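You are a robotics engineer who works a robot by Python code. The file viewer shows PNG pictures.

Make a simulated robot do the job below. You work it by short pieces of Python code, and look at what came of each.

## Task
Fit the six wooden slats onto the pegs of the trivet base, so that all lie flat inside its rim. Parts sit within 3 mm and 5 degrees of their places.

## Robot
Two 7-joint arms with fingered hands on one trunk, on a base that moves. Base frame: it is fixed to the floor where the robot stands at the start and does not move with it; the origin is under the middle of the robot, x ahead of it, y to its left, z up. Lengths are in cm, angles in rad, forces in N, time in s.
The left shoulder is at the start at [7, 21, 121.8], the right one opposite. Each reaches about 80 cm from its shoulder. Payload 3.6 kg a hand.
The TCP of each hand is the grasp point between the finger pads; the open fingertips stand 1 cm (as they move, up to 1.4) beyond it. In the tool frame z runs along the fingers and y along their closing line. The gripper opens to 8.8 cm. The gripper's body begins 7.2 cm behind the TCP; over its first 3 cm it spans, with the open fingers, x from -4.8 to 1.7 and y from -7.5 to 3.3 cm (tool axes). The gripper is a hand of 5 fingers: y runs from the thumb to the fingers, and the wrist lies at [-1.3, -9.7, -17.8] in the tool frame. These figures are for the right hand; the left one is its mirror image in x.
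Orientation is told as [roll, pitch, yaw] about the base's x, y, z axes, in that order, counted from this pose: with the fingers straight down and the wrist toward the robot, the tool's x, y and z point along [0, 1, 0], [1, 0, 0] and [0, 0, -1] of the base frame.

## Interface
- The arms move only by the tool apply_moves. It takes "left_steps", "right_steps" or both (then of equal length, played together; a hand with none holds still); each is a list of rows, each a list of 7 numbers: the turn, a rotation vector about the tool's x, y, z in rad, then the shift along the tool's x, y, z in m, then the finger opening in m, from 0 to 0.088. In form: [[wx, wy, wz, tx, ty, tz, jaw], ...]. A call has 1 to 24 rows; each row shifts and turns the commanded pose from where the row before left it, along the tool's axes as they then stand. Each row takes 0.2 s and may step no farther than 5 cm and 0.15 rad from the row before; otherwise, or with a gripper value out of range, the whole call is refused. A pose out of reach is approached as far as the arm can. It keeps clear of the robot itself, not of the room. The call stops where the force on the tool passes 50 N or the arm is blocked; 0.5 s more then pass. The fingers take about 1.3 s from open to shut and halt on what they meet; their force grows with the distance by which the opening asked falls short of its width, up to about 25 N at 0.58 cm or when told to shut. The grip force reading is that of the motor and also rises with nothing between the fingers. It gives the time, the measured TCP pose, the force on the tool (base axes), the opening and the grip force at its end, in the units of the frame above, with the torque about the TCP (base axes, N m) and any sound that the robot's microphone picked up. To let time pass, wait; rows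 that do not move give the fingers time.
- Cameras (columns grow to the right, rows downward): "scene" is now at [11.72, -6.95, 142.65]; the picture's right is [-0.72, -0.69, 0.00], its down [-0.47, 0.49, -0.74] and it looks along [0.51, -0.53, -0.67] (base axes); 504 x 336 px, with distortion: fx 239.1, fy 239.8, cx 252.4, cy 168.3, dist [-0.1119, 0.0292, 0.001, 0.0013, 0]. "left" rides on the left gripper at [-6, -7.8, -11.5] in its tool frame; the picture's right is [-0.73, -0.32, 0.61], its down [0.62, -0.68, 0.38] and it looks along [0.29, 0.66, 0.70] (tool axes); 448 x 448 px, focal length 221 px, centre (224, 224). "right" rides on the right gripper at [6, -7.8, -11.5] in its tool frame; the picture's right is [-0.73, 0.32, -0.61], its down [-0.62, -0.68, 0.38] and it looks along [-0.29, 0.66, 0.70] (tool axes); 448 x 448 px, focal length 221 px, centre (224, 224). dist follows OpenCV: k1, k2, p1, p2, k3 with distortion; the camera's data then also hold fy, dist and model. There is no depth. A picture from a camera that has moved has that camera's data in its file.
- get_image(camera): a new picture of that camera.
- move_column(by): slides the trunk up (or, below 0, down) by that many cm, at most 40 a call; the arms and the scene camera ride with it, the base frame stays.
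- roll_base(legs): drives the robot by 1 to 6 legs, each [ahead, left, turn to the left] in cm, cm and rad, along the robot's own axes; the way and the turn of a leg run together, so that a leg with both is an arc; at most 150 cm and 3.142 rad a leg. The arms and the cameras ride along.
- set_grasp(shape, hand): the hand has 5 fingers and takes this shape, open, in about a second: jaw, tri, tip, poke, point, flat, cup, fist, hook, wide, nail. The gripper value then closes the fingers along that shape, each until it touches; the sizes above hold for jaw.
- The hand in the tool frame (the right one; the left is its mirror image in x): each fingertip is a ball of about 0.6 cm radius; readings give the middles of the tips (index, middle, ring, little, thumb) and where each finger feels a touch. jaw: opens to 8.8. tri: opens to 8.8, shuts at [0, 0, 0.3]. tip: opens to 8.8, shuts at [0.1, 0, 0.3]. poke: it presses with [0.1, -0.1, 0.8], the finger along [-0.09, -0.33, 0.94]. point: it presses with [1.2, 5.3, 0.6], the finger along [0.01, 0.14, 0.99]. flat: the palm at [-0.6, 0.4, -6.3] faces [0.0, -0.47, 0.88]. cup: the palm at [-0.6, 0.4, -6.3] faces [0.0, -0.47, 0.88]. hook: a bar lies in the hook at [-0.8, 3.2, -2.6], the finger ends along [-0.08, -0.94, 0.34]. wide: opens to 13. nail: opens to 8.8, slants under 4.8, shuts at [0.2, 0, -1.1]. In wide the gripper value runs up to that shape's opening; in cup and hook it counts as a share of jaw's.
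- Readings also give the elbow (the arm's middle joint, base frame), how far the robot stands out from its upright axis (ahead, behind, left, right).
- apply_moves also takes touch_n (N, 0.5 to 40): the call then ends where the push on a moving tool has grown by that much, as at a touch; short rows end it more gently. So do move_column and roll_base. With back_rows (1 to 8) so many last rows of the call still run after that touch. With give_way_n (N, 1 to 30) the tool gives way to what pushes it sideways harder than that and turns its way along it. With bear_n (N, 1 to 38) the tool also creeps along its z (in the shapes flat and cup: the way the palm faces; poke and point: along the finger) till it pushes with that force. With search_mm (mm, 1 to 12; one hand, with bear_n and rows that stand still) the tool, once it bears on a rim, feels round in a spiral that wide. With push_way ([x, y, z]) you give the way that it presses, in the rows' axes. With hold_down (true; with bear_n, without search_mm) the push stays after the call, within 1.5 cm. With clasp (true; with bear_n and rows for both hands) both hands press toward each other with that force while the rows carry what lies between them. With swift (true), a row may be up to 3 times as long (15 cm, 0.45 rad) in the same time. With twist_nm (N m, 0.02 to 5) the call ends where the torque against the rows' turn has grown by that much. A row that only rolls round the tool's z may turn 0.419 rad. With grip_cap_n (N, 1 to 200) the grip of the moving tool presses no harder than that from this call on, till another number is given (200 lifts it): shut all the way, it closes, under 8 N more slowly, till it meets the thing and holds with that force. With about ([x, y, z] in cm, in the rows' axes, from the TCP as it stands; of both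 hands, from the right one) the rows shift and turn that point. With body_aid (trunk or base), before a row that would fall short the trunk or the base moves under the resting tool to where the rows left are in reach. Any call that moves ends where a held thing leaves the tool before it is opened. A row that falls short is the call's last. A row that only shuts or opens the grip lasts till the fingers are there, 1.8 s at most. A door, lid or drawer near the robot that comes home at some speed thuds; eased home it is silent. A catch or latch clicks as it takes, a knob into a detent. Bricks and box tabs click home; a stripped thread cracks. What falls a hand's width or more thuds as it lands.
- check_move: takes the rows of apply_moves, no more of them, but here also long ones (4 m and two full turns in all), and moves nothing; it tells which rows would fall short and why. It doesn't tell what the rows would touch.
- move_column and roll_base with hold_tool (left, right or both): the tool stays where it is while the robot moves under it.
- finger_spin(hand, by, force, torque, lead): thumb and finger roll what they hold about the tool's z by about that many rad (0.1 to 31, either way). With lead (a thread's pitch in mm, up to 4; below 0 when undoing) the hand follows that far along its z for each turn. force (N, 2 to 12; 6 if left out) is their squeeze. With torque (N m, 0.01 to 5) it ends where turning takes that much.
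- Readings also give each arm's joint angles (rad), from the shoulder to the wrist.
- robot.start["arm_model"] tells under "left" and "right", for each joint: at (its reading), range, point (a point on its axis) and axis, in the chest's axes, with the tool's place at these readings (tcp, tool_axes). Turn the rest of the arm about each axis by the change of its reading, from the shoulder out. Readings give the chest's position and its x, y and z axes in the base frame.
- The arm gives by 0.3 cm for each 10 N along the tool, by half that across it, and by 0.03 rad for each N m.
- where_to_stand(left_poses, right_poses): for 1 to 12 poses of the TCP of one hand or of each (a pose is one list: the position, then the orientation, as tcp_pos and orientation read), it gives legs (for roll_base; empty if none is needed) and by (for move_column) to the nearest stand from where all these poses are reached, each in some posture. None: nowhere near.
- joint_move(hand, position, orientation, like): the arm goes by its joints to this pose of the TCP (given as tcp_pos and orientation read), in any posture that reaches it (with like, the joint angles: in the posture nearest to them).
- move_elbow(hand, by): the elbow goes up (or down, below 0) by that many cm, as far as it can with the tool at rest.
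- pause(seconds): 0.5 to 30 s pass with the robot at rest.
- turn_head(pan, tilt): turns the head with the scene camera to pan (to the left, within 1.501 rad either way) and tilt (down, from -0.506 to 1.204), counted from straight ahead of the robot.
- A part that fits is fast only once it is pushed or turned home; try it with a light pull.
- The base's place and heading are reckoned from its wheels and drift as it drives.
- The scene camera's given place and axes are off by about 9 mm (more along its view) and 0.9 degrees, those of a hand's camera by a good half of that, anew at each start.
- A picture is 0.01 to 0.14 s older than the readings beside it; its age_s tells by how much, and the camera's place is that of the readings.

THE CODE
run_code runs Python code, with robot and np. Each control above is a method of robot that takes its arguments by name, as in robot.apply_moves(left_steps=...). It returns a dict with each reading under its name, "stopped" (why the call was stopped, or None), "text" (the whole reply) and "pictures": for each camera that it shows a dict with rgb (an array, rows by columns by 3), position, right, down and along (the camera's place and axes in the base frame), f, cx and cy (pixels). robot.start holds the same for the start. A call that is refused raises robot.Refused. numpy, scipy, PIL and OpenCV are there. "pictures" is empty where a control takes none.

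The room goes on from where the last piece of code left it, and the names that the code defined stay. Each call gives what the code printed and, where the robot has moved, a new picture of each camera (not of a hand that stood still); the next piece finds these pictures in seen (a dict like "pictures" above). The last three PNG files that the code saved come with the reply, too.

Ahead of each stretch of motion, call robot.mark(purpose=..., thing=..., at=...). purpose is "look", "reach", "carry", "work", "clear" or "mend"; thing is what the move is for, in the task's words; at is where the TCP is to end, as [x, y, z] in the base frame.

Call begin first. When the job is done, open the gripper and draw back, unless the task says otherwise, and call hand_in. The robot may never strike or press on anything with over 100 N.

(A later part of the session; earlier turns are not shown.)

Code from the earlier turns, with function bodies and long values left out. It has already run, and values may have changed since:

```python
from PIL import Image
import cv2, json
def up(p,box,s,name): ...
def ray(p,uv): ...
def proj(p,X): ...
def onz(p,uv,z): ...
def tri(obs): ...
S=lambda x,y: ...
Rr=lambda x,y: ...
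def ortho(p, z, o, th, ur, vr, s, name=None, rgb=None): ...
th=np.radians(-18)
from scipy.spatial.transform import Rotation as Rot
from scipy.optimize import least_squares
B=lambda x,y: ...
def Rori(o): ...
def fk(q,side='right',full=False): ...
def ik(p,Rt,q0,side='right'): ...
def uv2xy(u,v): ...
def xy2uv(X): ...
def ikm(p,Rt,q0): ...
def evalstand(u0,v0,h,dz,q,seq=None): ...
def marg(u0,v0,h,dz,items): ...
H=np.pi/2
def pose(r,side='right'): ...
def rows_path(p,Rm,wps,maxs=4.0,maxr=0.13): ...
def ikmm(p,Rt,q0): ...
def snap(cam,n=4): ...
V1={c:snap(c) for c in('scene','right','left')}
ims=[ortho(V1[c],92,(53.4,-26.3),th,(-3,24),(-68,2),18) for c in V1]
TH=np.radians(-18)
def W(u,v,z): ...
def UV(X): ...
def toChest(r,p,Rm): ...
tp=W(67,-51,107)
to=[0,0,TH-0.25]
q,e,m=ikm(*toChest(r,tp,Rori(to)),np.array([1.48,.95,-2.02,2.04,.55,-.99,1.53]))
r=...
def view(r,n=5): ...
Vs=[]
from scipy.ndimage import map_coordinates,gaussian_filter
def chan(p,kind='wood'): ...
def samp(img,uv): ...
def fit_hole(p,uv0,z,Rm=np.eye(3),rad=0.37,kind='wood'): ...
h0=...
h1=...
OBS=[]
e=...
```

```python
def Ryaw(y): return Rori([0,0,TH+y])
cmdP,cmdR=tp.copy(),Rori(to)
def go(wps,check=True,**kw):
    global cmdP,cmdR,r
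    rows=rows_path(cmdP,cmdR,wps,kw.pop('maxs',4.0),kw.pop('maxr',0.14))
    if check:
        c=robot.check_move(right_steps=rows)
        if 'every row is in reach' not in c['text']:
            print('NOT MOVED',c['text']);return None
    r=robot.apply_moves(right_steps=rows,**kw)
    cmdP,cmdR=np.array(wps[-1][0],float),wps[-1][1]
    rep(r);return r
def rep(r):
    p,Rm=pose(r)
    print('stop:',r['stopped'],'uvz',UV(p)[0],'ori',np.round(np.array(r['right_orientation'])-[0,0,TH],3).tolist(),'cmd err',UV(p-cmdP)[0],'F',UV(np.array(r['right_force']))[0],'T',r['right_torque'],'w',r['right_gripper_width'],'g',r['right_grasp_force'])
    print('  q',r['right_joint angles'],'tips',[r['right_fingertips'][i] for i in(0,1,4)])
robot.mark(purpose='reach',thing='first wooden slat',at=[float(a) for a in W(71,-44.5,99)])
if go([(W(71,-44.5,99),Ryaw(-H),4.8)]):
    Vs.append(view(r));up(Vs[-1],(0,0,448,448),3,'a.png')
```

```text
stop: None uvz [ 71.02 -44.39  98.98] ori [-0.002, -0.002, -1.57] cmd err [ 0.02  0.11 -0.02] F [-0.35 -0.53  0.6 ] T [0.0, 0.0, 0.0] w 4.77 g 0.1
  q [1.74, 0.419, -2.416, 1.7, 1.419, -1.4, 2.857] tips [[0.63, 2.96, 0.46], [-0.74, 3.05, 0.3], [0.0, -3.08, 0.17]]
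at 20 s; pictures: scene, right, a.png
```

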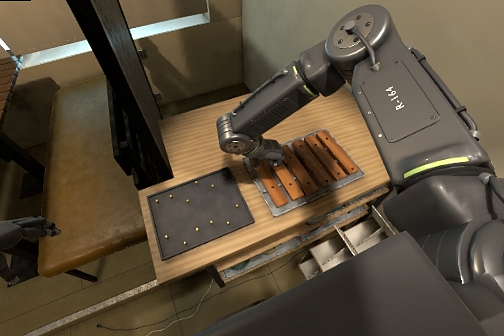

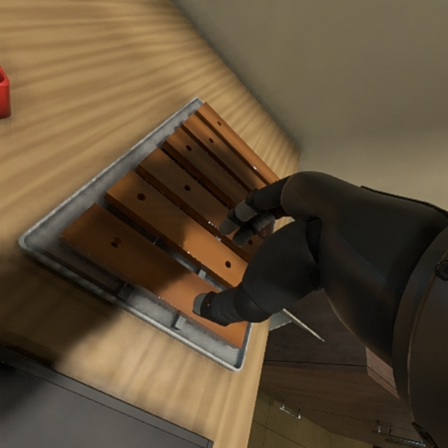

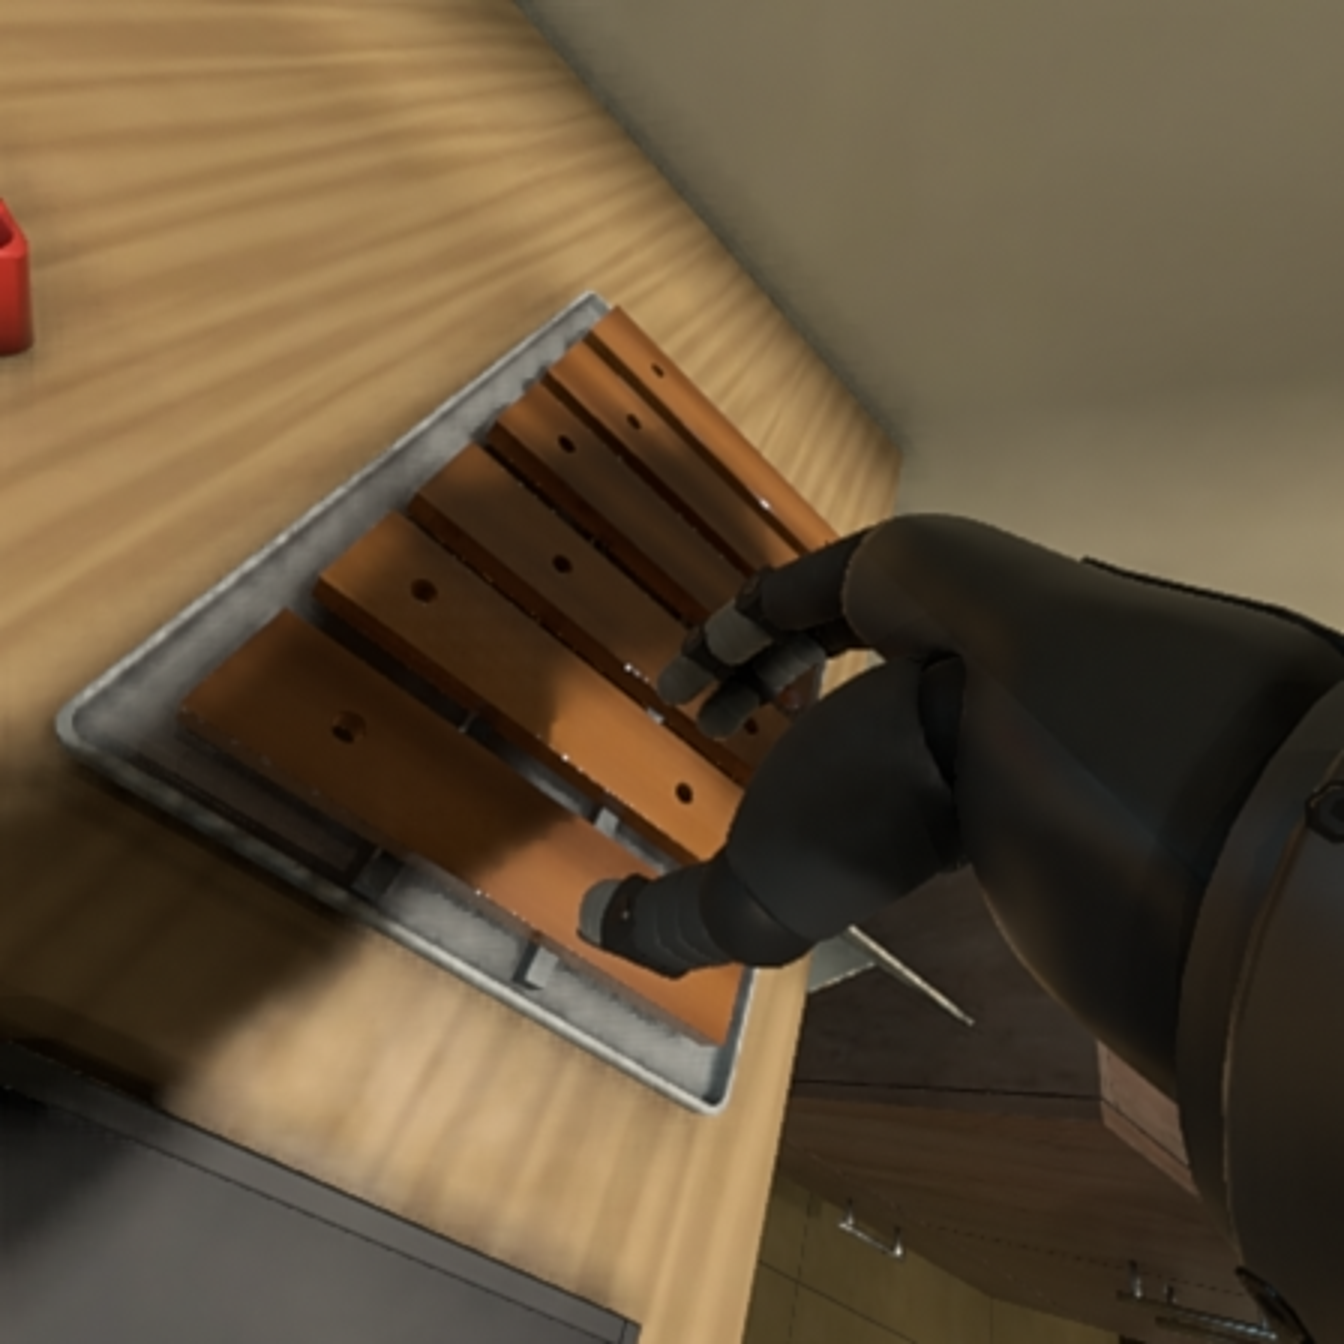

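```python
h2={'1f':(348,727),'2n':(684,793),'2f':(424,590),'3f':(562,564),'4f':(566,443),'5f':(633,422),'6f':(658,371)}
for k,a in h2.items():
    g=fit_hole(Vs[2],(a[0]/3-.5,a[1]/3-.5),91);print(k,g,np.array(a)/3-.5);OBS.append((2,'h'+k,g[0]))
# nominal mount in the tool frame
Ms=[]
for v in Vs:
    Rc=np.c_[v['right'],v['down'],v['along']];Ms.append((v['tR'].T@(v['position']-v['tp']),v['tR'].T@Rc));print(Ms[-1][0],Ms[-1][1].ravel().round(3).tolist())
Mt0=np.mean([m[0] for m in Ms],0);MR0=Rot.from_matrix([m[1] for m in Ms]).mean().as_matrix()
def toolpose(v):
    Rc=np.c_[v['right'],v['down'],v['along']];u,s,vt=np.linalg.svd(Rc);Rc=u@vt
    Rt=Rc@MR0.T;return v['position']-Rt@Mt0,Rt
def camof(v,mx,dx=np.zeros(6)):
    t,Rt=toolpose(v);t=t+dx[:3];Rt=Rot.from_rotvec(dx[3:]).as_matrix()@Rt
    Rc=Rt@Rot.from_rotvec(mx[3:6]).as_matrix()@MR0
    q=dict(v);q.update(position=t+Rt@(Mt0+mx[:3]),right=Rc[:,0],down=Rc[:,1],along=Rc[:,2],T=t,RT=Rt)
    if len(mx)>6:q['f']=v['f']*(1+mx[6])
    return q
def pj(p,X):
    X=np.atleast_2d(X)-p['position'];z=X@p['along']
    return np.c_[p['cx']+p['f']*(X@p['right'])/z,p['cy']+p['f']*(X@p['down'])/z]
def BA(OBS,c0=0.0,verbose=True,sp=0.03,sr=0.0015):
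    names=sorted({o[1] for o in OBS});vi=sorted({o[0] for o in OBS});groups=sorted({n[0] for n in names})
    X0=[onz(Vs[o[0]],[o[2]],90.6)[0][:2] for o in [next(o for o in OBS if o[1]==n) for n in names]]
    x0=np.r_[np.zeros(6),np.zeros(6*len(vi)),np.ravel(X0),[90.6]*len(groups)]
    def unpack(x):
        mx=x[:6];d=x[6:6+6*len(vi)].reshape(-1,6);xy=x[6+6*len(vi):-len(groups)].reshape(-1,2);zs=x[-len(groups):]
        return mx,d,{n:np.r_[xy[i],zs[groups.index(n[0])]] for i,n in enumerate(names)}
    def f(x,raw=False):
        mx,d,pts=unpack(x);cams={v:camof(Vs[v],mx,d[i]) for i,v in enumerate(vi)}
        e=np.array([pj(cams[o[0]],pts[o[1]])[0]-(o[2]+c0) for o in OBS])
        if raw:return e
        e=e.ravel()/0.2;e=np.sign(e)*np.sqrt(2*(np.sqrt(1+e*e)-1))
        return np.r_[e,mx[:3]/.35,mx[3:]/.006,(d[:,:3]/sp).ravel(),(d[:,3:]/sr).ravel()]
    s=least_squares(f,x0,x_scale='jac');mx,d,pts=unpack(s.x);e=f(s.x,True)
    cov=np.linalg.inv(s.jac.T@s.jac)
    if verbose:
        print('cost %.1f rms %.2f'%(s.cost,np.sqrt((e**2).mean())),'mount',mx[:3],np.degrees(mx[3:]),'sd',np.sqrt(np.diag(cov))[:3],np.degrees(np.sqrt(np.diag(cov))[3:6]),'zsd',np.sqrt(np.diag(cov))[-len(groups):])
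        print([(o[0],o[1],ee.round(1).tolist()) for o,ee in zip(OBS,e) if np.abs(ee).max()>.45])
    return mx,dict(zip(vi,d)),pts
mx,dd,pts=BA(OBS,0.5);print(dd)
for k in pts:print(k,UV(pts[k])[0])
def tipsover(v,mx,name,box=(170,180,290,340),s=8):
    c=camof(v,mx);im=np.array(Image.fromarray(v['rgb']).crop(box).resize(((box[2]-box[0])*s,(box[3]-box[1])*s),Image.BICUBIC))
    im=(255*(im/255.)**.6).astype(np.uint8)
    for i in(0,1,4):
        X=c['T']+c['RT']@v['tips'][i];d=X-c['position'];n=d/np.linalg.norm(d);a=np.cross(n,[1,0,0]);a/=np.linalg.norm(a);b=np.cross(n,a)
        an=np.linspace(0,6.283,40);q=pj(c,X+.6*(np.cos(an)[:,None]*a+np.sin(an)[:,None]*b))
        for w in q: cv2.circle(im,tuple(int(round(t)) for t in (w-box[:2])*s),1,(0,255,0),-1)
    if name:Image.fromarray(im).save(name)
    return im
Image.fromarray(np.hstack([tipsover(Vs[2],np.zeros(6),None,s=6),tipsover(Vs[2],mx,None,s=6)])).save('a.png')
```

```text
1f (array([114.14, 243.79]), np.float64(0.257346064622262), 0.05845099903114336) [115.5  241.83]
2n (array([227.64, 263.97]), np.float64(0.36811230507787596), 0.007255797769305298) [227.5  263.83]
2f (array([140.81, 196.75]), np.float64(0.3416483558771294), 0.03645677143459763) [140.83 196.17]
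3f (array([186.85, 187.66]), np.float64(0.346546587274201), 0.01964135922304103) [186.83 187.5 ]
4f (array([188.29, 147.52]), np.float64(0.3410684402450812), 0.017216066329281292) [188.17 147.17]
5f (array([210.71, 140.01]), np.float64(0.3459218779627869), 0.01773291453101289) [210.5  140.17]
6f (array([218.84, 123.33]), np.float64(0.3682450499087623), 0.020729219814544158) [218.83 123.17]
[  6.13  -8.13 -11.54] [-0.726, -0.623, -0.291, 0.32, -0.68, 0.66, -0.609, 0.386, 0.693]
[  5.98  -7.8  -11.64] [-0.727, -0.623, -0.289, 0.323, -0.681, 0.657, -0.606, 0.385, 0.696]
[  5.91  -7.69 -11.48] [-0.725, -0.625, -0.289, 0.324, -0.68, 0.658, -0.608, 0.384, 0.695]
cost 22.6 rms 0.25 mount [-0.   -0.42  0.01] [0.07 0.26 0.24] sd [0.09 0.09 0.35] [0.13 0.12 0.23] zsd [0.37]
[(1, 'h1f', [-0.5, 0.0]), (1, 'h2n', [1.3, -0.3]), (1, 'h2f', [0.0, 0.5]), (2, 'h1f', [0.1, -0.7])]
{0: array([ 0.01,  0.  ,  0.01,  0.  , -0.  ,  0.  ]), 1: array([-0.02, -0.  , -0.02,  0.  ,  0.  , -0.  ]), 2: array([ 0.  , -0.  ,  0.01,  0.  , -0.  , -0.  ])}
h1f [ 77.26 -44.75  90.48]
h1n [ 67.24 -44.93  90.48]
h2f [ 78.31 -50.35  90.48]
h2n [ 65.9  -50.48  90.48]
h3f [ 75.11 -55.69  90.48]
h3n [ 63.87 -55.82  90.48]
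h4f [ 78.17 -61.68  90.48]
h4n [ 62.14 -61.89  90.48]
h5f [ 76.52 -66.81  90.48]
h5n [ 62.88 -67.02  90.48]
h6f [ 77.22 -72.17  90.48]
h6n [ 62.43 -72.4   90.48]
at 20 s; pictures: a.png
```

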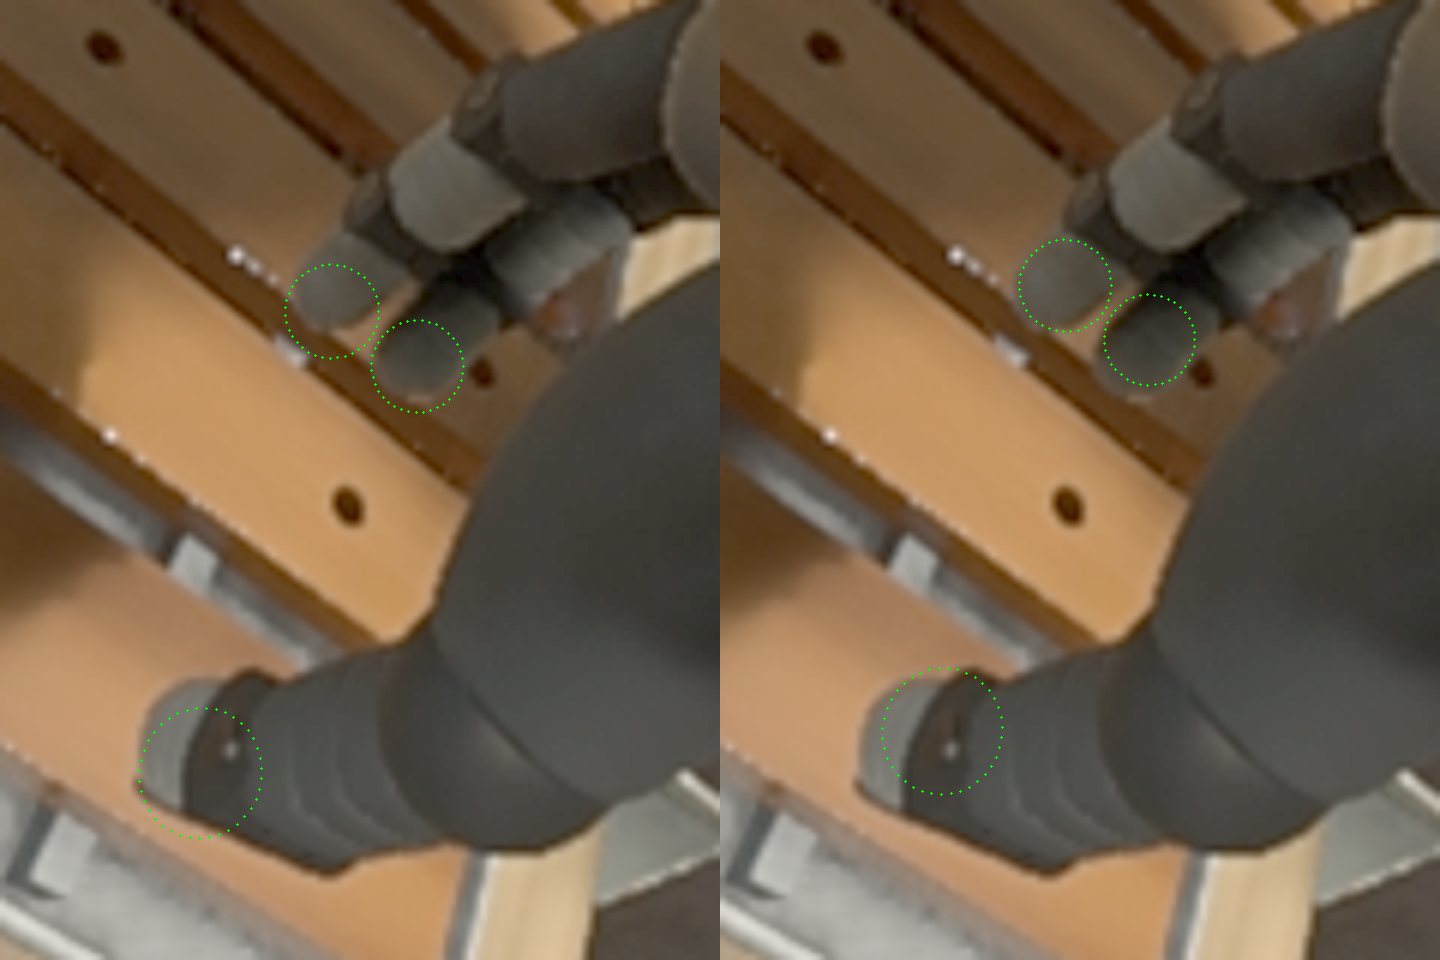

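```python
Mt0=np.array([6,-7.8,-11.5])
TIP=[(2,0,np.array([170+335/6,180+291/6])),(2,1,np.array([170+421/6,180+358/6])),(2,4,np.array([170+200/6,180+742/6]))]
def BA(OBS,c0=0.5,verbose=True,sp=0.03,sr=0.0015,extra=None):
    names=sorted({o[1] for o in OBS});vi=sorted({o[0] for o in OBS});groups=sorted({n[0] for n in names})
    X0=[onz(Vs[o[0]],[o[2]],90.6)[0][:2] for o in [next(o for o in OBS if o[1]==n) for n in names]]
    x0=np.r_[np.zeros(6),np.zeros(6*len(vi)),np.ravel(X0),[90.6]*len(groups)]
    TP={v:toolpose(Vs[v]) for v in vi}
    ov=np.array([vi.index(o[0]) for o in OBS]);on=np.array([names.index(o[1]) for o in OBS]);ouv=np.array([o[2] for o in OBS])+c0
    gi=np.array([groups.index(n[0]) for n in names]);T0=np.array([TP[v][0] for v in vi]);RT0=np.array([TP[v][1] for v in vi])
    tipX=np.array([Vs[v]['tips'][i] for v,i,_ in TIP]);tipuv=np.array([t[2] for t in TIP])
    def unpack(x):
        mx=x[:6];d=x[6:6+6*len(vi)].reshape(-1,6);xy=x[6+6*len(vi):-len(groups)].reshape(-1,2);zs=x[-len(groups):]
        return mx,d,np.c_[xy,zs[gi]]
    def f(x,raw=False):
        mx,d,X=unpack(x);Rm=Rot.from_rotvec(mx[3:6]).as_matrix()@MR0;tm=Mt0+mx[:3]
        RT=Rot.from_rotvec(d[:,3:]).as_matrix()@RT0;T=T0+d[:,:3]
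        Xt=np.einsum('nij,ni->nj',RT[ov],X[on]-T[ov]);Xc=(Xt-tm)@Rm
        e=224+220.9*Xc[:,:2]/Xc[:,2:]-ouv
        Xc=(tipX-tm)@Rm;et=224+220.9*Xc[:,:2]/Xc[:,2:]-tipuv
        if raw:return e,et
        e=e.ravel()/0.2;e=np.sign(e)*np.sqrt(2*(np.sqrt(1+e*e)-1))
        return np.r_[e,et.ravel()/0.8,mx[:3]/.35,mx[3:]/.006,(d[:,:3]/sp).ravel(),(d[:,3:]/sr).ravel()]
    s=least_squares(f,x0,x_scale='jac');mx,d,X=unpack(s.x);e,et=f(s.x,True)
    cov=np.linalg.inv(s.jac.T@s.jac)
    if verbose:
        print('cost %.1f rms %.2f'%(s.cost,np.sqrt((e**2).mean())),'mount',mx[:3],np.degrees(mx[3:]),'sd',np.sqrt(np.diag(cov))[:3],np.degrees(np.sqrt(np.diag(cov))[3:6]),'zsd',np.sqrt(np.diag(cov))[-len(groups):],'tips',et.ravel())
        print([(o[0],o[1],ee.round(1).tolist()) for o,ee in zip(OBS,e) if np.abs(ee).max()>.45])
    return mx,dict(zip(vi,d)),dict(zip(names,X))
OBS=[o for o in OBS if (o[0],o[1]) not in((1,'h2n'),(2,'h1f'))]
mx,dd,pts=BA(OBS)
for k in pts:print(k,UV(pts[k])[0])
def cam(i,d=True):
    c=camof(Vs[i],mx,dd.get(i,np.zeros(6)) if d else np.zeros(6));c['cx']=c['cy']=223.5;return c
def orth(c,z,ur,vr,s,gam=1.,grid=1):
    im=ortho(c,z,(0,0),TH,ur,vr,s);im=(255*(im/255.)**gam).astype(np.uint8)
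    for u in range(int(np.ceil(ur[0])),int(ur[1])+1,grid):
        y=int(round((ur[1]-u)*s));cv2.line(im,(0,y),(8,y),(0,255,255),1)
        if u%2==0:cv2.putText(im,str(u),(9,y+4),0,.35,(0,255,255),1)
    for v in range(int(np.ceil(vr[0])),int(vr[1])+1,grid):
        x=int(round((vr[1]-v)*s));cv2.line(im,(x,0),(x,8),(0,255,255),1)
        if v%2==0:cv2.putText(im,str(v),(x-12,19),0,.35,(0,255,255),1)
    return im
zt=pts['h1f'][2]
Image.fromarray(np.hstack([orth(cam(i),zt,(58,84),(-54,-39),32,.7) for i in(0,1,2)])).save('a.png')
```

```text
cost 12.7 rms 0.11 mount [-0.01 -0.44 -0.22] [-0.07  0.17  0.03] sd [0.06 0.07 0.08] [0.13 0.11 0.22] zsd [0.09] tips [-0.36  0.99 -0.73 -1.19  1.03 -0.12]
[]
h1f [ 77.26 -44.82  90.81]
h1n [ 67.25 -44.97  90.81]
h2f [ 78.32 -50.33  90.81]
h2n [ 65.97 -50.53  90.81]
h3f [ 75.16 -55.68  90.81]
h3n [ 63.92 -55.86  90.81]
h4f [ 78.24 -61.66  90.81]
h4n [ 62.22 -61.92  90.81]
h5f [ 76.62 -66.8   90.81]
h5n [ 62.98 -67.05  90.81]
h6f [ 77.34 -72.17  90.81]
h6n [ 62.55 -72.43  90.81]
at 20 s; pictures: a.png
```

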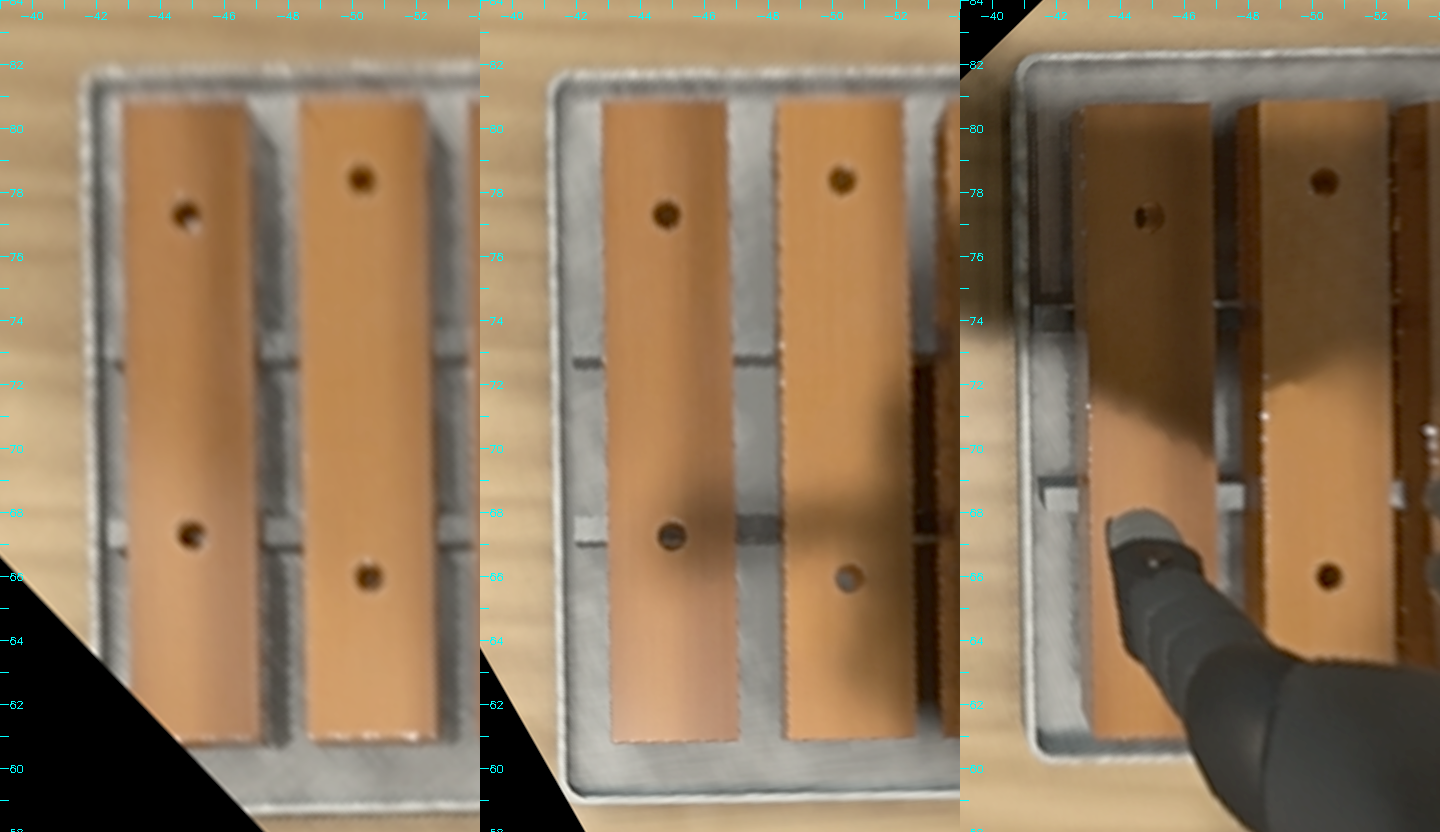

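```python
c0_,c1_=cam(0),cam(1)
X,e=tri([(c0_,(131/6-.5,120+74/6-.5)),(c1_,(162/10-.5,120+378/10-.5))]);print('peg top',UV(X),e)
Xc,e=tri([(c0_,(308/6-.5,120+103/6-.5)),(c1_,(628/10-.5,120+357/10-.5))]);print('rim corner top',UV(Xc),e)
def cylpts(c,X,rad,z):
    an=np.linspace(0,2*np.pi,40);return pj(c,np.c_[X[0]+rad*np.cos(an),X[1]+rad*np.sin(an),z+0*an])
def crop(c,ctr,hw,s,lines=(),gam=.7):
    x0,y0=int(ctr[0])-hw,int(ctr[1])-hw
    im=np.array(Image.fromarray(c['rgb']).crop((x0,y0,x0+2*hw,y0+2*hw)).resize((2*hw*s,2*hw*s),Image.BICUBIC));im=(255*(im/255.)**gam).astype(np.uint8)
    for L,col in lines:
        for w in L: cv2.circle(im,tuple(int(round(t)) for t in (w+.5-[x0,y0])*s),1,col,-1)
    return im
ims=[]
for c in(c0_,c1_):
    ims.append(crop(c,pj(c,X)[0],14,24,[(cylpts(c,X,.35,X[2]),(0,255,0)),(cylpts(c,X,.35,X[2]-.8),(255,0,0)),(cylpts(c,X,.35,X[2]-1.1),(0,128,255))]))
Image.fromarray(np.hstack(ims)).save('a.png')
for dz in(0,): 
    print('corner bottom',[UV(onz(c1_,[(622/10-.5,120+395/10-.5)],z))[0] for z in (Xc[2]-.5,Xc[2]-1)], 'inner floor corner',[UV(onz(c1_,[(523/10-.5,120+372/10-.5)],z))[0] for z in (Xc[2]-.3,Xc[2]-.6)],'inner top',UV(onz(c1_,[(553/10-.5,120+350/10-.5)],Xc[2])))
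```

```text
peg top [[ 77.93 -32.31  89.65]] [0.03, 0.03]
rim corner top [[ 81.35 -35.48  89.46]] [0.0, 0.0]
corner bottom [array([ 81.11, -35.57,  88.96]), array([ 81.46, -35.44,  88.46])] inner floor corner [array([ 80.6 , -34.66,  89.16]), array([ 80.8 , -34.58,  88.86])] inner top [[ 80.91 -34.83  89.46]]
at 20 s; pictures: a.png
```

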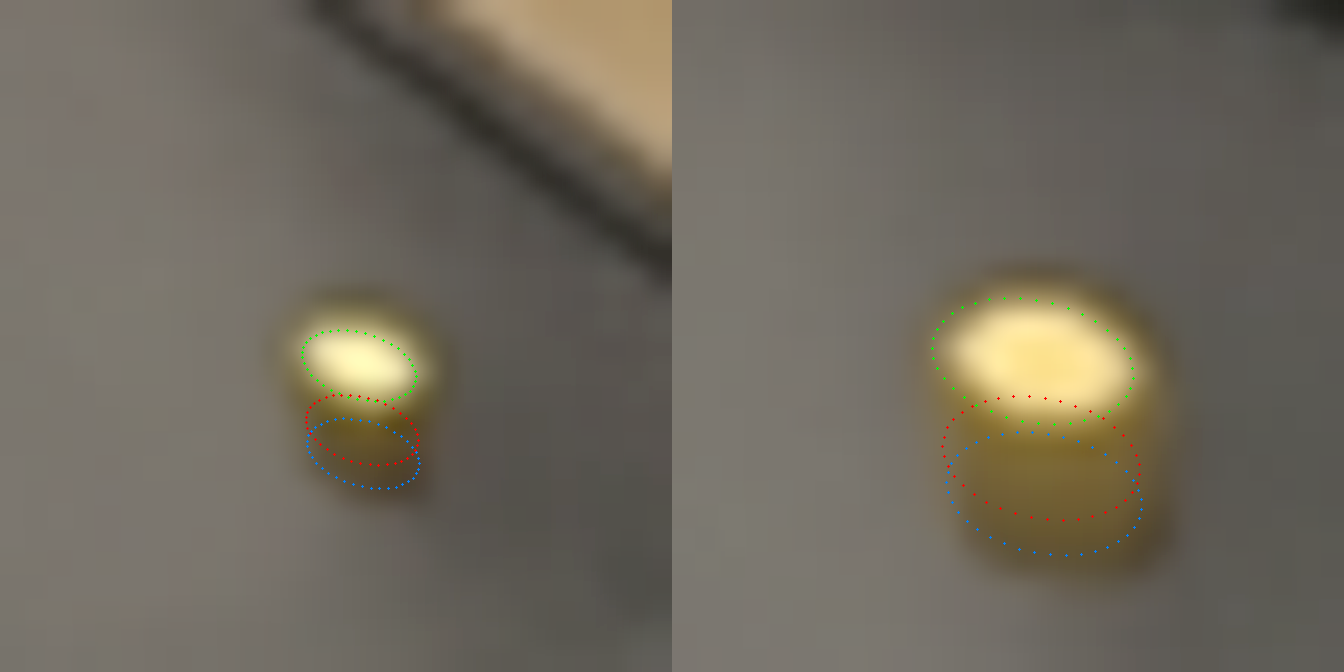

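```python
Roff=Rot.from_rotvec([-0.035,0.09,0]).as_matrix()
def Rg(y): return Ryaw(y)@Roff
y1=-H+np.radians(.85)
robot.mark(purpose='reach',thing='first wooden slat',at=[float(a) for a in W(70.86,-44.68,90.85)])
if go([(W(70.86,-44.68,93.0),Rg(y1),4.8)],maxs=3):
    Vs.append(view(r));up(Vs[-1],(0,100,330,400),4,'a.png')
def addholes(i,names,lim=.035,kind='wood',show=True):
    c=camof(Vs[i],mx);c['cx']=c['cy']=223.5
    for n in names:
        uv=pj(c,pts[n])[0]
        if uv.min()<8 or uv.max()>440: continue
        g=fit_hole(c,uv,pts[n][2],kind=kind,rad=.39)
        ok=g is not None and g[2]<lim and .34<g[1]<.45
        if show:print(n,uv,None if g is None else (g[0]-uv,round(g[1],3),round(g[2],3)),ok)
        if ok: OBS.append((i,n,g[0]))
addholes(len(Vs)-1,['h1f','h2f','h2n','h3f','h4f','h5f','h6f'])
mx,dd,pts=BA(OBS);print(UV([pts['h1f'],pts['h1n'],pts['h2f'],pts['h2n']]))
c=cam(len(Vs)-1);print('tips',UV(c['T']+c['tips'][[0,1,4]]@c['RT'].T))
```

```text
stop: None uvz [ 70.86 -44.63  93.01] ori [0.088, -0.036, -1.562] cmd err [-0.    0.05  0.01] F [0.61 0.72 0.1 ] T [0.02, 0.0, -0.02] w 4.77 g 0.1
  q [1.597, 0.346, -2.47, 1.621, 1.274, -1.328, 3.014] tips [[0.63, 2.96, 0.46], [-0.74, 3.05, 0.3], [0.0, -3.08, 0.17]]
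h1f [137.26 219.35] (array([ 0.51, -1.81]), np.float64(0.413), 0.048) False
h2f [163.49 170.85] (array([-0.11, -0.89]), np.float64(0.396), 0.016) True
h2n [268.02 249.85] (array([-0.86,  1.12]), np.float64(0.581), 0.125) False
h3f [213.31 165.02] (array([-0.04, -0.3 ]), np.float64(0.359), 0.018) True
h4f [210.18 125.02] (array([ 0.05, -0.22]), np.float64(0.368), 0.015) True
h5f [232.36 119.98] (array([0.15, 0.14]), np.float64(0.349), 0.019) True
h6f [238.58 104.98] (array([-0.26, -0.32]), np.float64(0.425), 0.03) True
cost 15.4 rms 0.12 mount [-0.02 -0.46 -0.2 ] [-0.14  0.15 -0.03] sd [0.06 0.06 0.08] [0.1  0.1  0.21] zsd [0.09] tips [-0.39  1.   -0.77 -1.17  0.98 -0.16]
[]
[[ 77.27 -44.83  90.85]
 [ 67.26 -44.99  90.85]
 [ 78.35 -50.34  90.85]
 [ 66.   -50.54  90.85]]
tips [[ 71.62 -47.47  92.65]
 [ 70.24 -47.58  92.69]
 [ 70.91 -41.44  92.68]]
at 22 s; pictures: scene, right, a.png
```

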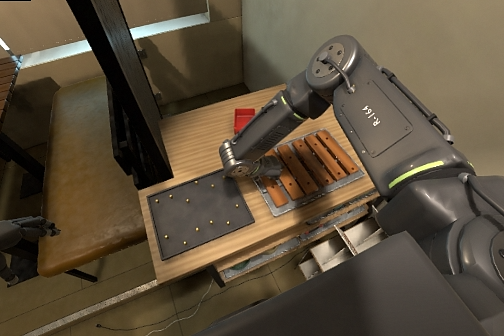

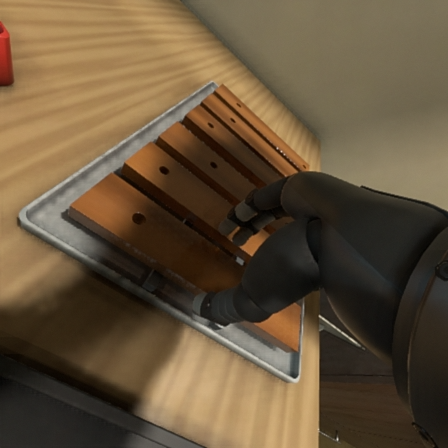

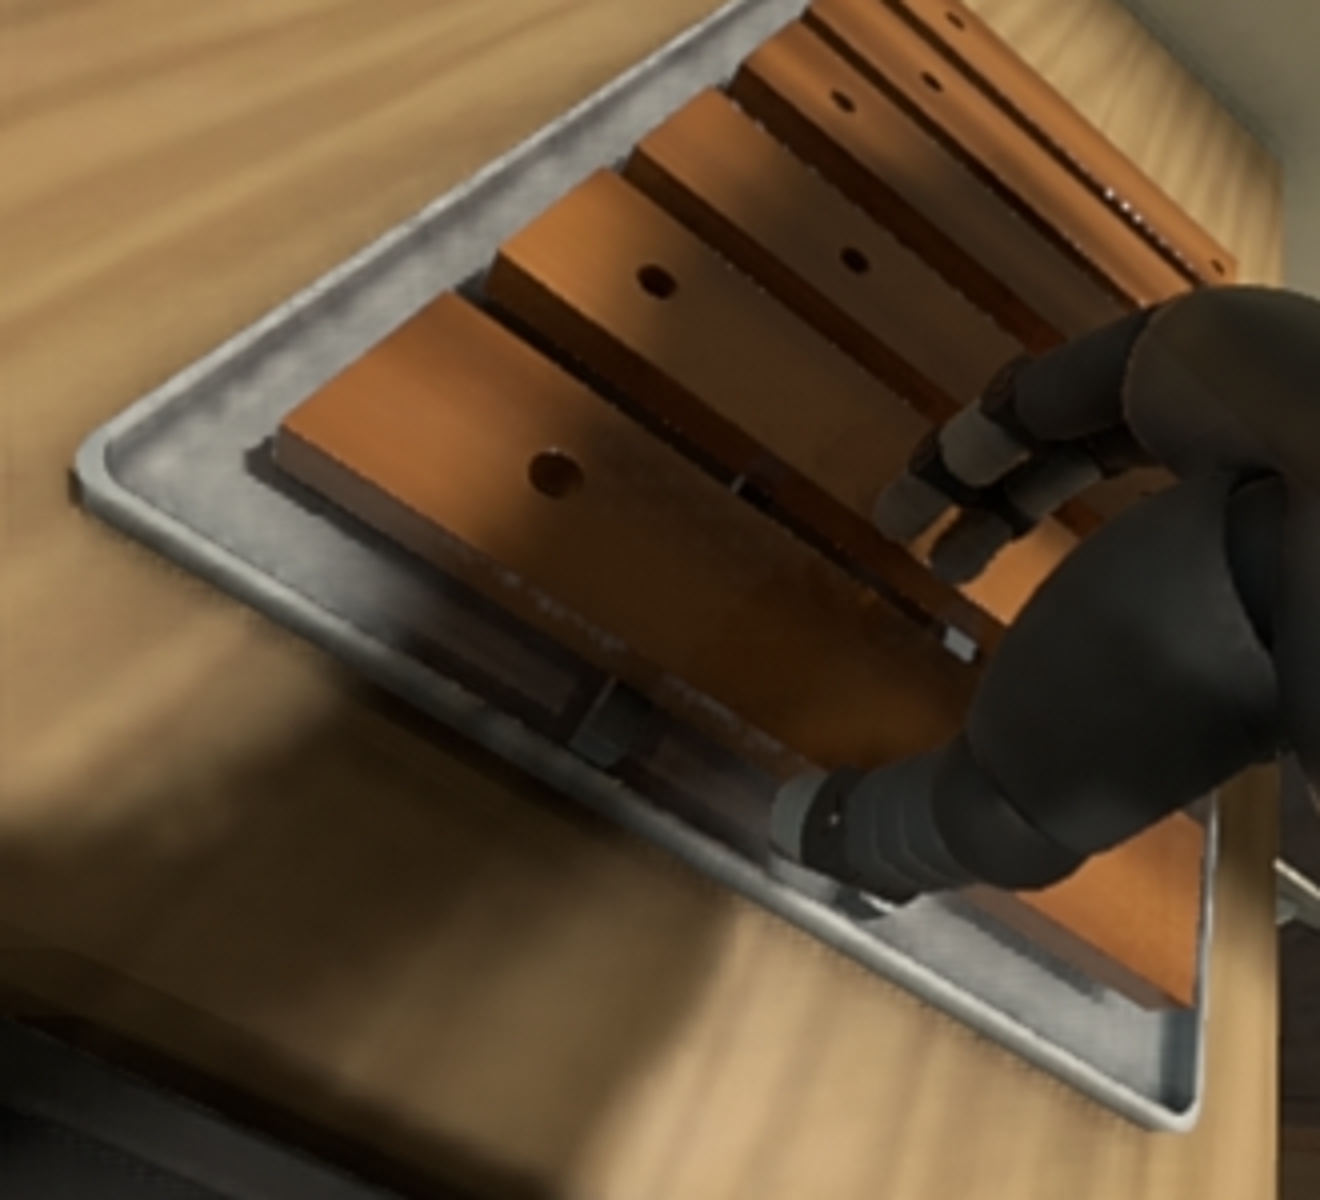

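```python
for v in Vs: print(UV(toolpose(v)[0]-v['tp'])[0],Rot.from_matrix(toolpose(v)[1]@v['tR'].T).as_rotvec().round(4).tolist())
print({k:(UV(d[:3])[0].round(3).tolist(),d[3:].round(4).tolist()) for k,d in dd.items()})
go([(W(70.86,-44.78,90.87),Rg(y1),4.8,2)],touch_n=5)
if r['stopped'] is None:
    r=robot.apply_moves(right_steps=[[0,0,0,0,0,0,0.030],[0,0,0,0,0,0,0.030]],grip_cap_n=16);rep(r);print(r['text'])
    Vs.append(view(r));up(Vs[-1],(0,100,330,400),4,'a.png')
```

```text
[-0.31  0.11  0.06] [-0.0016, -0.0019, -0.0015]
[-0.02  0.    0.12] [0.0019, 0.0003, -0.0003]
[-0.08 -0.11 -0.03] [0.0012, 0.0001, 0.0017]
[ 0.08  0.11 -0.05] [0.0037, -0.0004, -0.0]
{0: ([0.016, 0.01, 0.008], [0.0005, -0.0015, 0.0005]), 1: ([-0.027, -0.016, -0.014], [-0.0001, 0.0014, -0.0007]), 2: ([0.022, -0.004, 0.014], [-0.0002, -0.0003, -0.0003]), 3: ([-0.011, 0.009, -0.007], [-0.0002, 0.0004, 0.0003])}
stop: None uvz [ 70.87 -44.62  90.92] ori [0.089, -0.033, -1.559] cmd err [0.01 0.16 0.05] F [-0.03  0.1   1.  ] T [-0.05, 0.0, -0.04] w 4.77 g 0.0
  q [1.539, 0.333, -2.473, 1.571, 1.248, -1.307, 3.019] tips [[0.63, 2.96, 0.46], [-0.74, 3.05, 0.3], [0.0, -3.08, 0.17]]
stop: None uvz [ 70.82 -44.8   90.75] ori [0.089, -0.033, -1.559] cmd err [-0.04 -0.02 -0.12] F [ 0.51  0.38 -0.6 ] T [-0.01, 0.0, 0.0] w 3.31 g 14.9
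  q [1.539, 0.333, -2.473, 1.569, 1.248, -1.306, 3.021] tips [[0.69, 2.48, 0.28], [-0.8, 2.31, 0.33], [-0.05, -2.37, 0.18]]
time: 24.5
left_tcp_pos: [61.06, -10.25, 111.93]
left_orientation: [-0.001, -0.003, -1.117]
left_force: [-0.2, 0.2, 0.3]
left_mean force: [-0.1, -0.05, -0.15]
left_torque: [0.01, 0.0, -0.01]
left_gripper_width: 8.77
left_grasp_force: 0.2
left_shape: jaw
left_fingertips: [[-0.49, 4.85, 0.22], [0.91, 4.96, 0.3], [2.34, 5.01, 0.07], [3.57, 4.79, -1.56], [0.01, -4.99, 0.09]]
left_joint angles: [1.887, 1.702, -2.042, 2.272, 1.607, -0.845, -0.283]
left_elbow: [37.78, 20.14, 132.96]
right_tcp_pos: [53.51, -64.49, 90.75]
right_orientation: [0.089, -0.033, -1.873]
right_force: [0.6, 0.2, -0.6]
right_mean force: [0.23, 0.0, 0.32]
right_torque: [-0.01, 0.0, 0.0]
right_gripper_width: 3.31
right_grasp_force: 14.9
right_shape: tri
right_fingertips: [[0.69, 2.48, 0.28], [-0.8, 2.31, 0.33], [-2.1, -0.64, -5.16], [-3.04, -0.68, -5.67], [-0.05, -2.37, 0.18]]
right_touch: [[0.68, 2.04, 0.33], [-0.83, 2.0, 0.32], -, -, [-0.02, -2.07, 0.17]]
right_joint angles: [1.539, 0.333, -2.473, 1.569, 1.248, -1.306, 3.021]
right_elbow: [41.07, -66.56, 131.34]
right joints allow a turn about the tool's z of: [0.0, -6.283]
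trunk travel left (down, up): [-88.4, 5.6]
robot x, y, heading: [15.8, -27.52, -0.32]
stands out: [54.1, 26.7, 58.6, 36.7]
chest position: [15.96, -27.23, 134.52]
chest axes: [[0.9495, -0.3138, -0.0024], [0.3138, 0.9495, -0.0009], [0.0025, 0.0002, 1.0]]
head pan, tilt: [-0.421, 0.948]
at 25 s; pictures: scene, right, a.png
```

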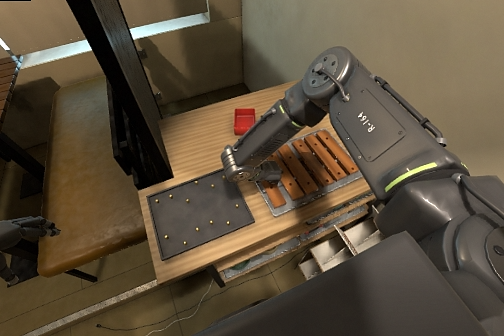

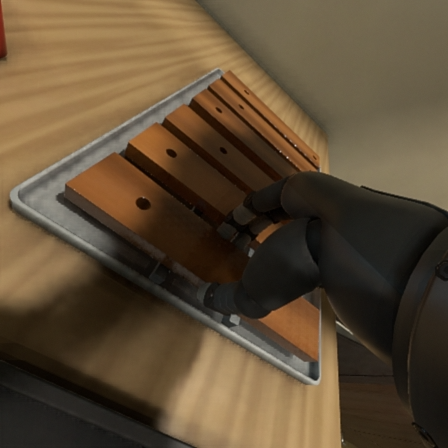

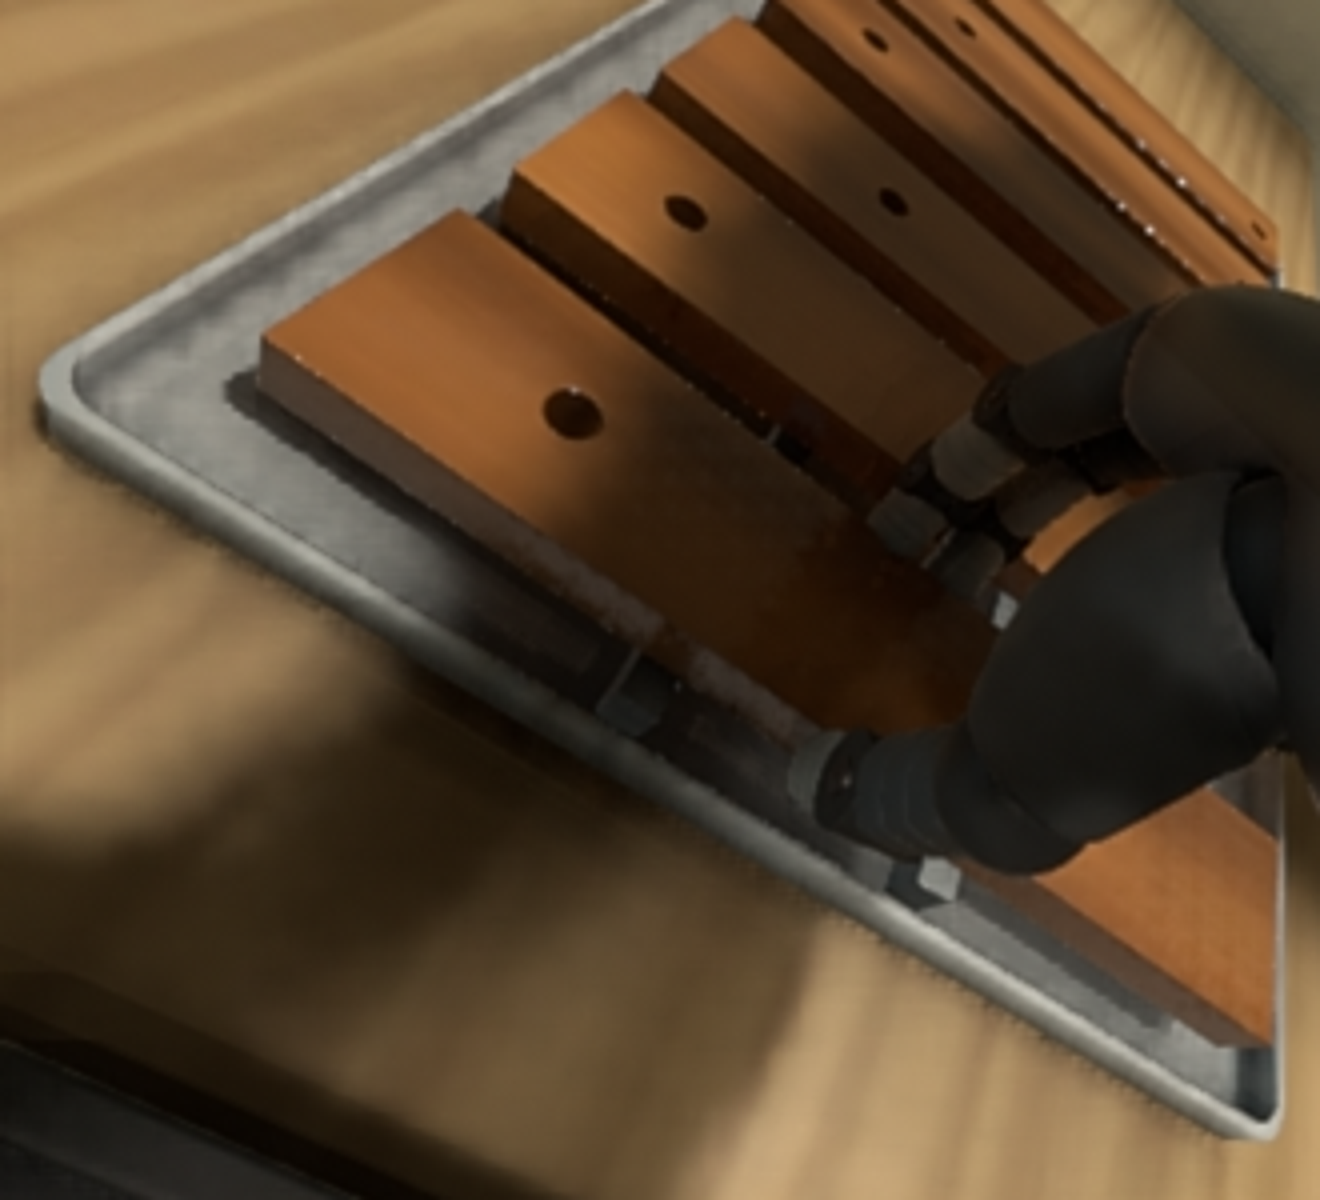

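```python
JAW=3.0
robot.mark(purpose='carry',thing='first wooden slat',at=[float(a) for a in W(70.7,-19.7,90.3)])
if go([(W(70.86,-44.78,93.3),Rg(y1),JAW,2),(W(70.5,-31,99),Rg(0),JAW)]):
    print(r['right_touch'] if 'right_touch' in r else None)
    Vs.append(view(r));up(Vs[-1],(0,0,448,448),3,'a.png')
```

```text
stop: None uvz [ 70.66 -31.17  99.01] ori [0.088, -0.032, -0.002] cmd err [ 0.16 -0.17  0.01] F [-0.28  0.22 -0.8 ] T [0.0, 0.01, -0.01] w 3.32 g 14.4
  q [1.583, 0.604, -2.234, 2.054, 0.429, -1.052, 2.009] tips [[0.69, 2.48, 0.28], [-0.8, 2.31, 0.33], [-0.05, -2.37, 0.18]]
[[0.72, 2.02, 0.33], [-0.81, 2.03, 0.28], None, None, [0.03, -1.97, 0.18]]
at 28 s; pictures: scene, right, a.png
```

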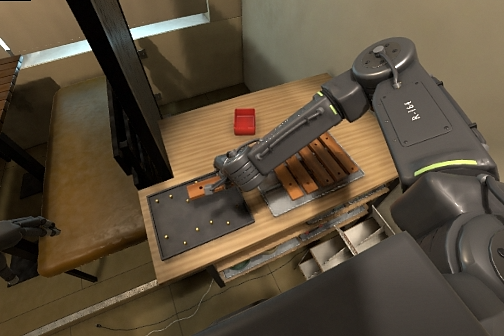

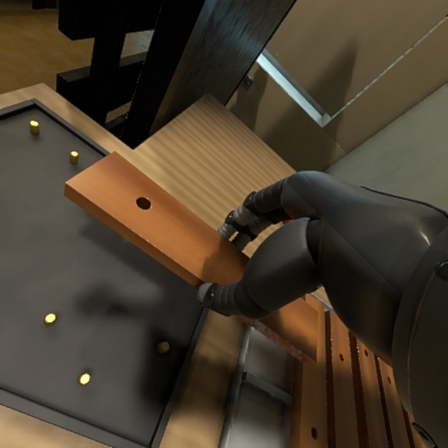

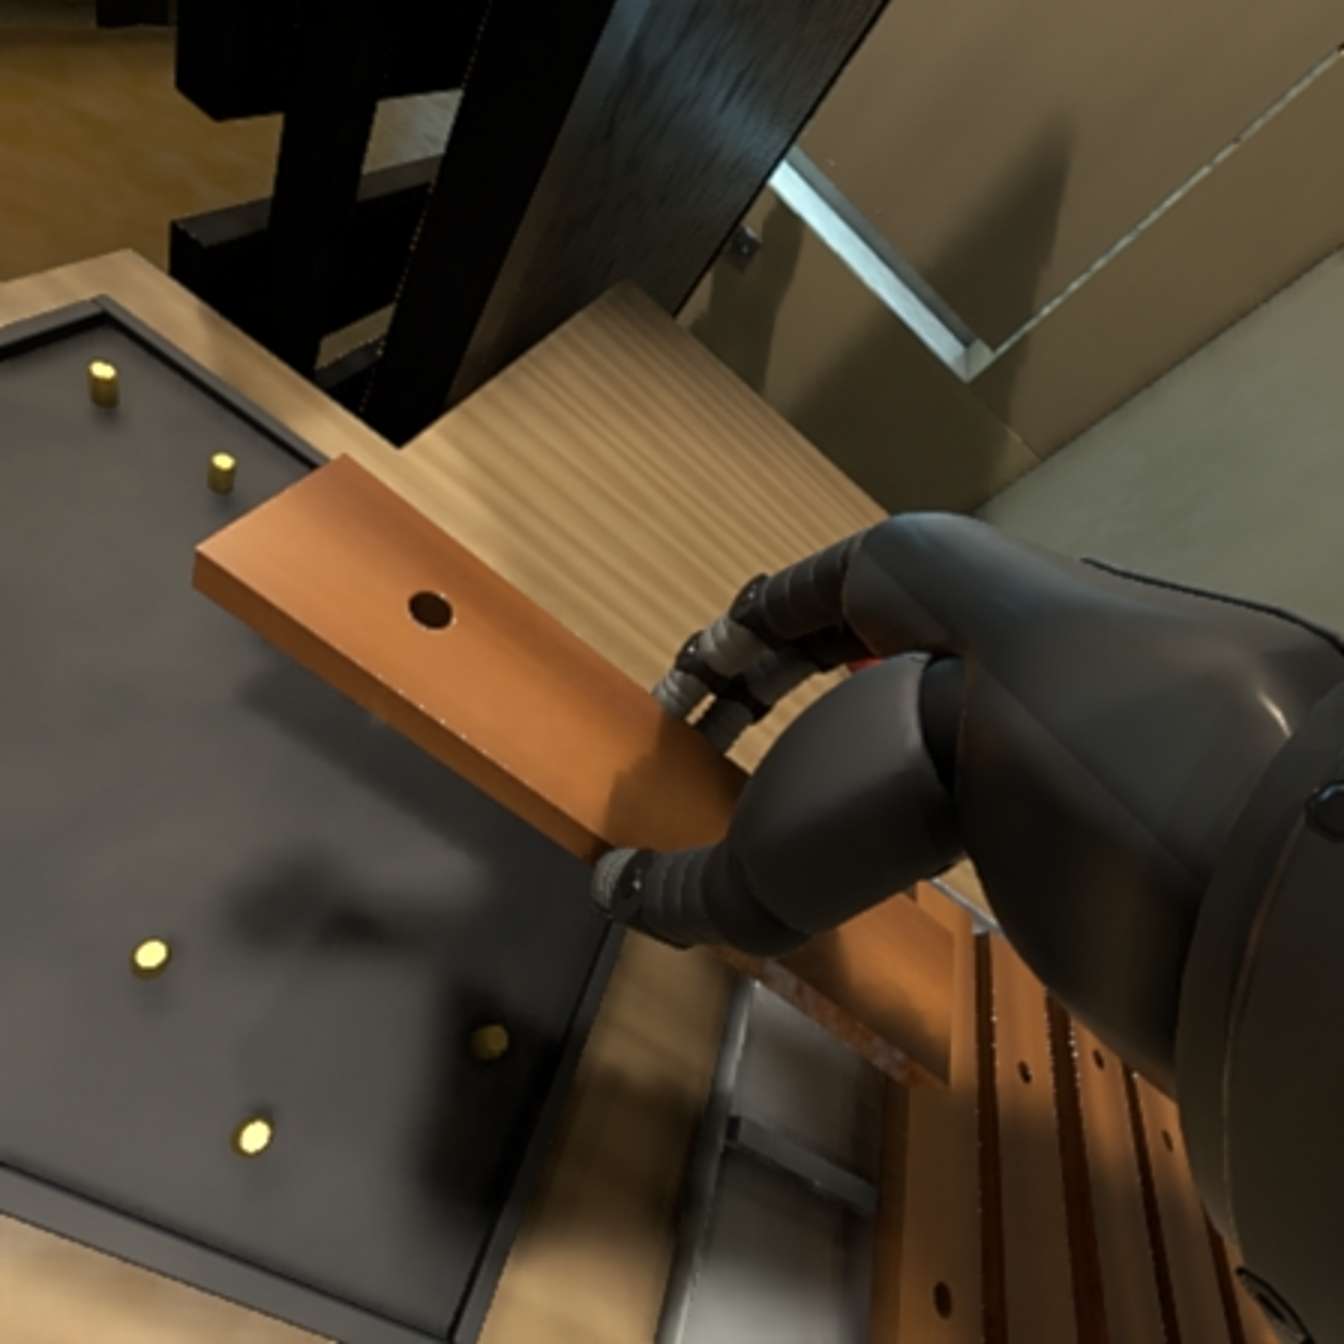

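```python
if go([(W(70.7,-19.7,97),Rg(H+.008),JAW)]):
    Vs.append(view(r));up(Vs[-1],(0,0,448,448),3,'a.png')
```

```text
stop: None uvz [ 70.78 -19.83  97.04] ori [0.094, -0.038, 1.572] cmd err [ 0.08 -0.13  0.04] F [ 0.29  0.73 -1.1 ] T [-0.01, 0.0, 0.04] w 3.32 g 14.4
  q [1.703, 0.14, -2.546, 1.414, 0.178, 0.433, 1.412] tips [[0.69, 2.48, 0.28], [-0.81, 2.26, 0.39], [-0.1, -2.39, 0.17]]
at 31 s; pictures: scene, right, a.png
```

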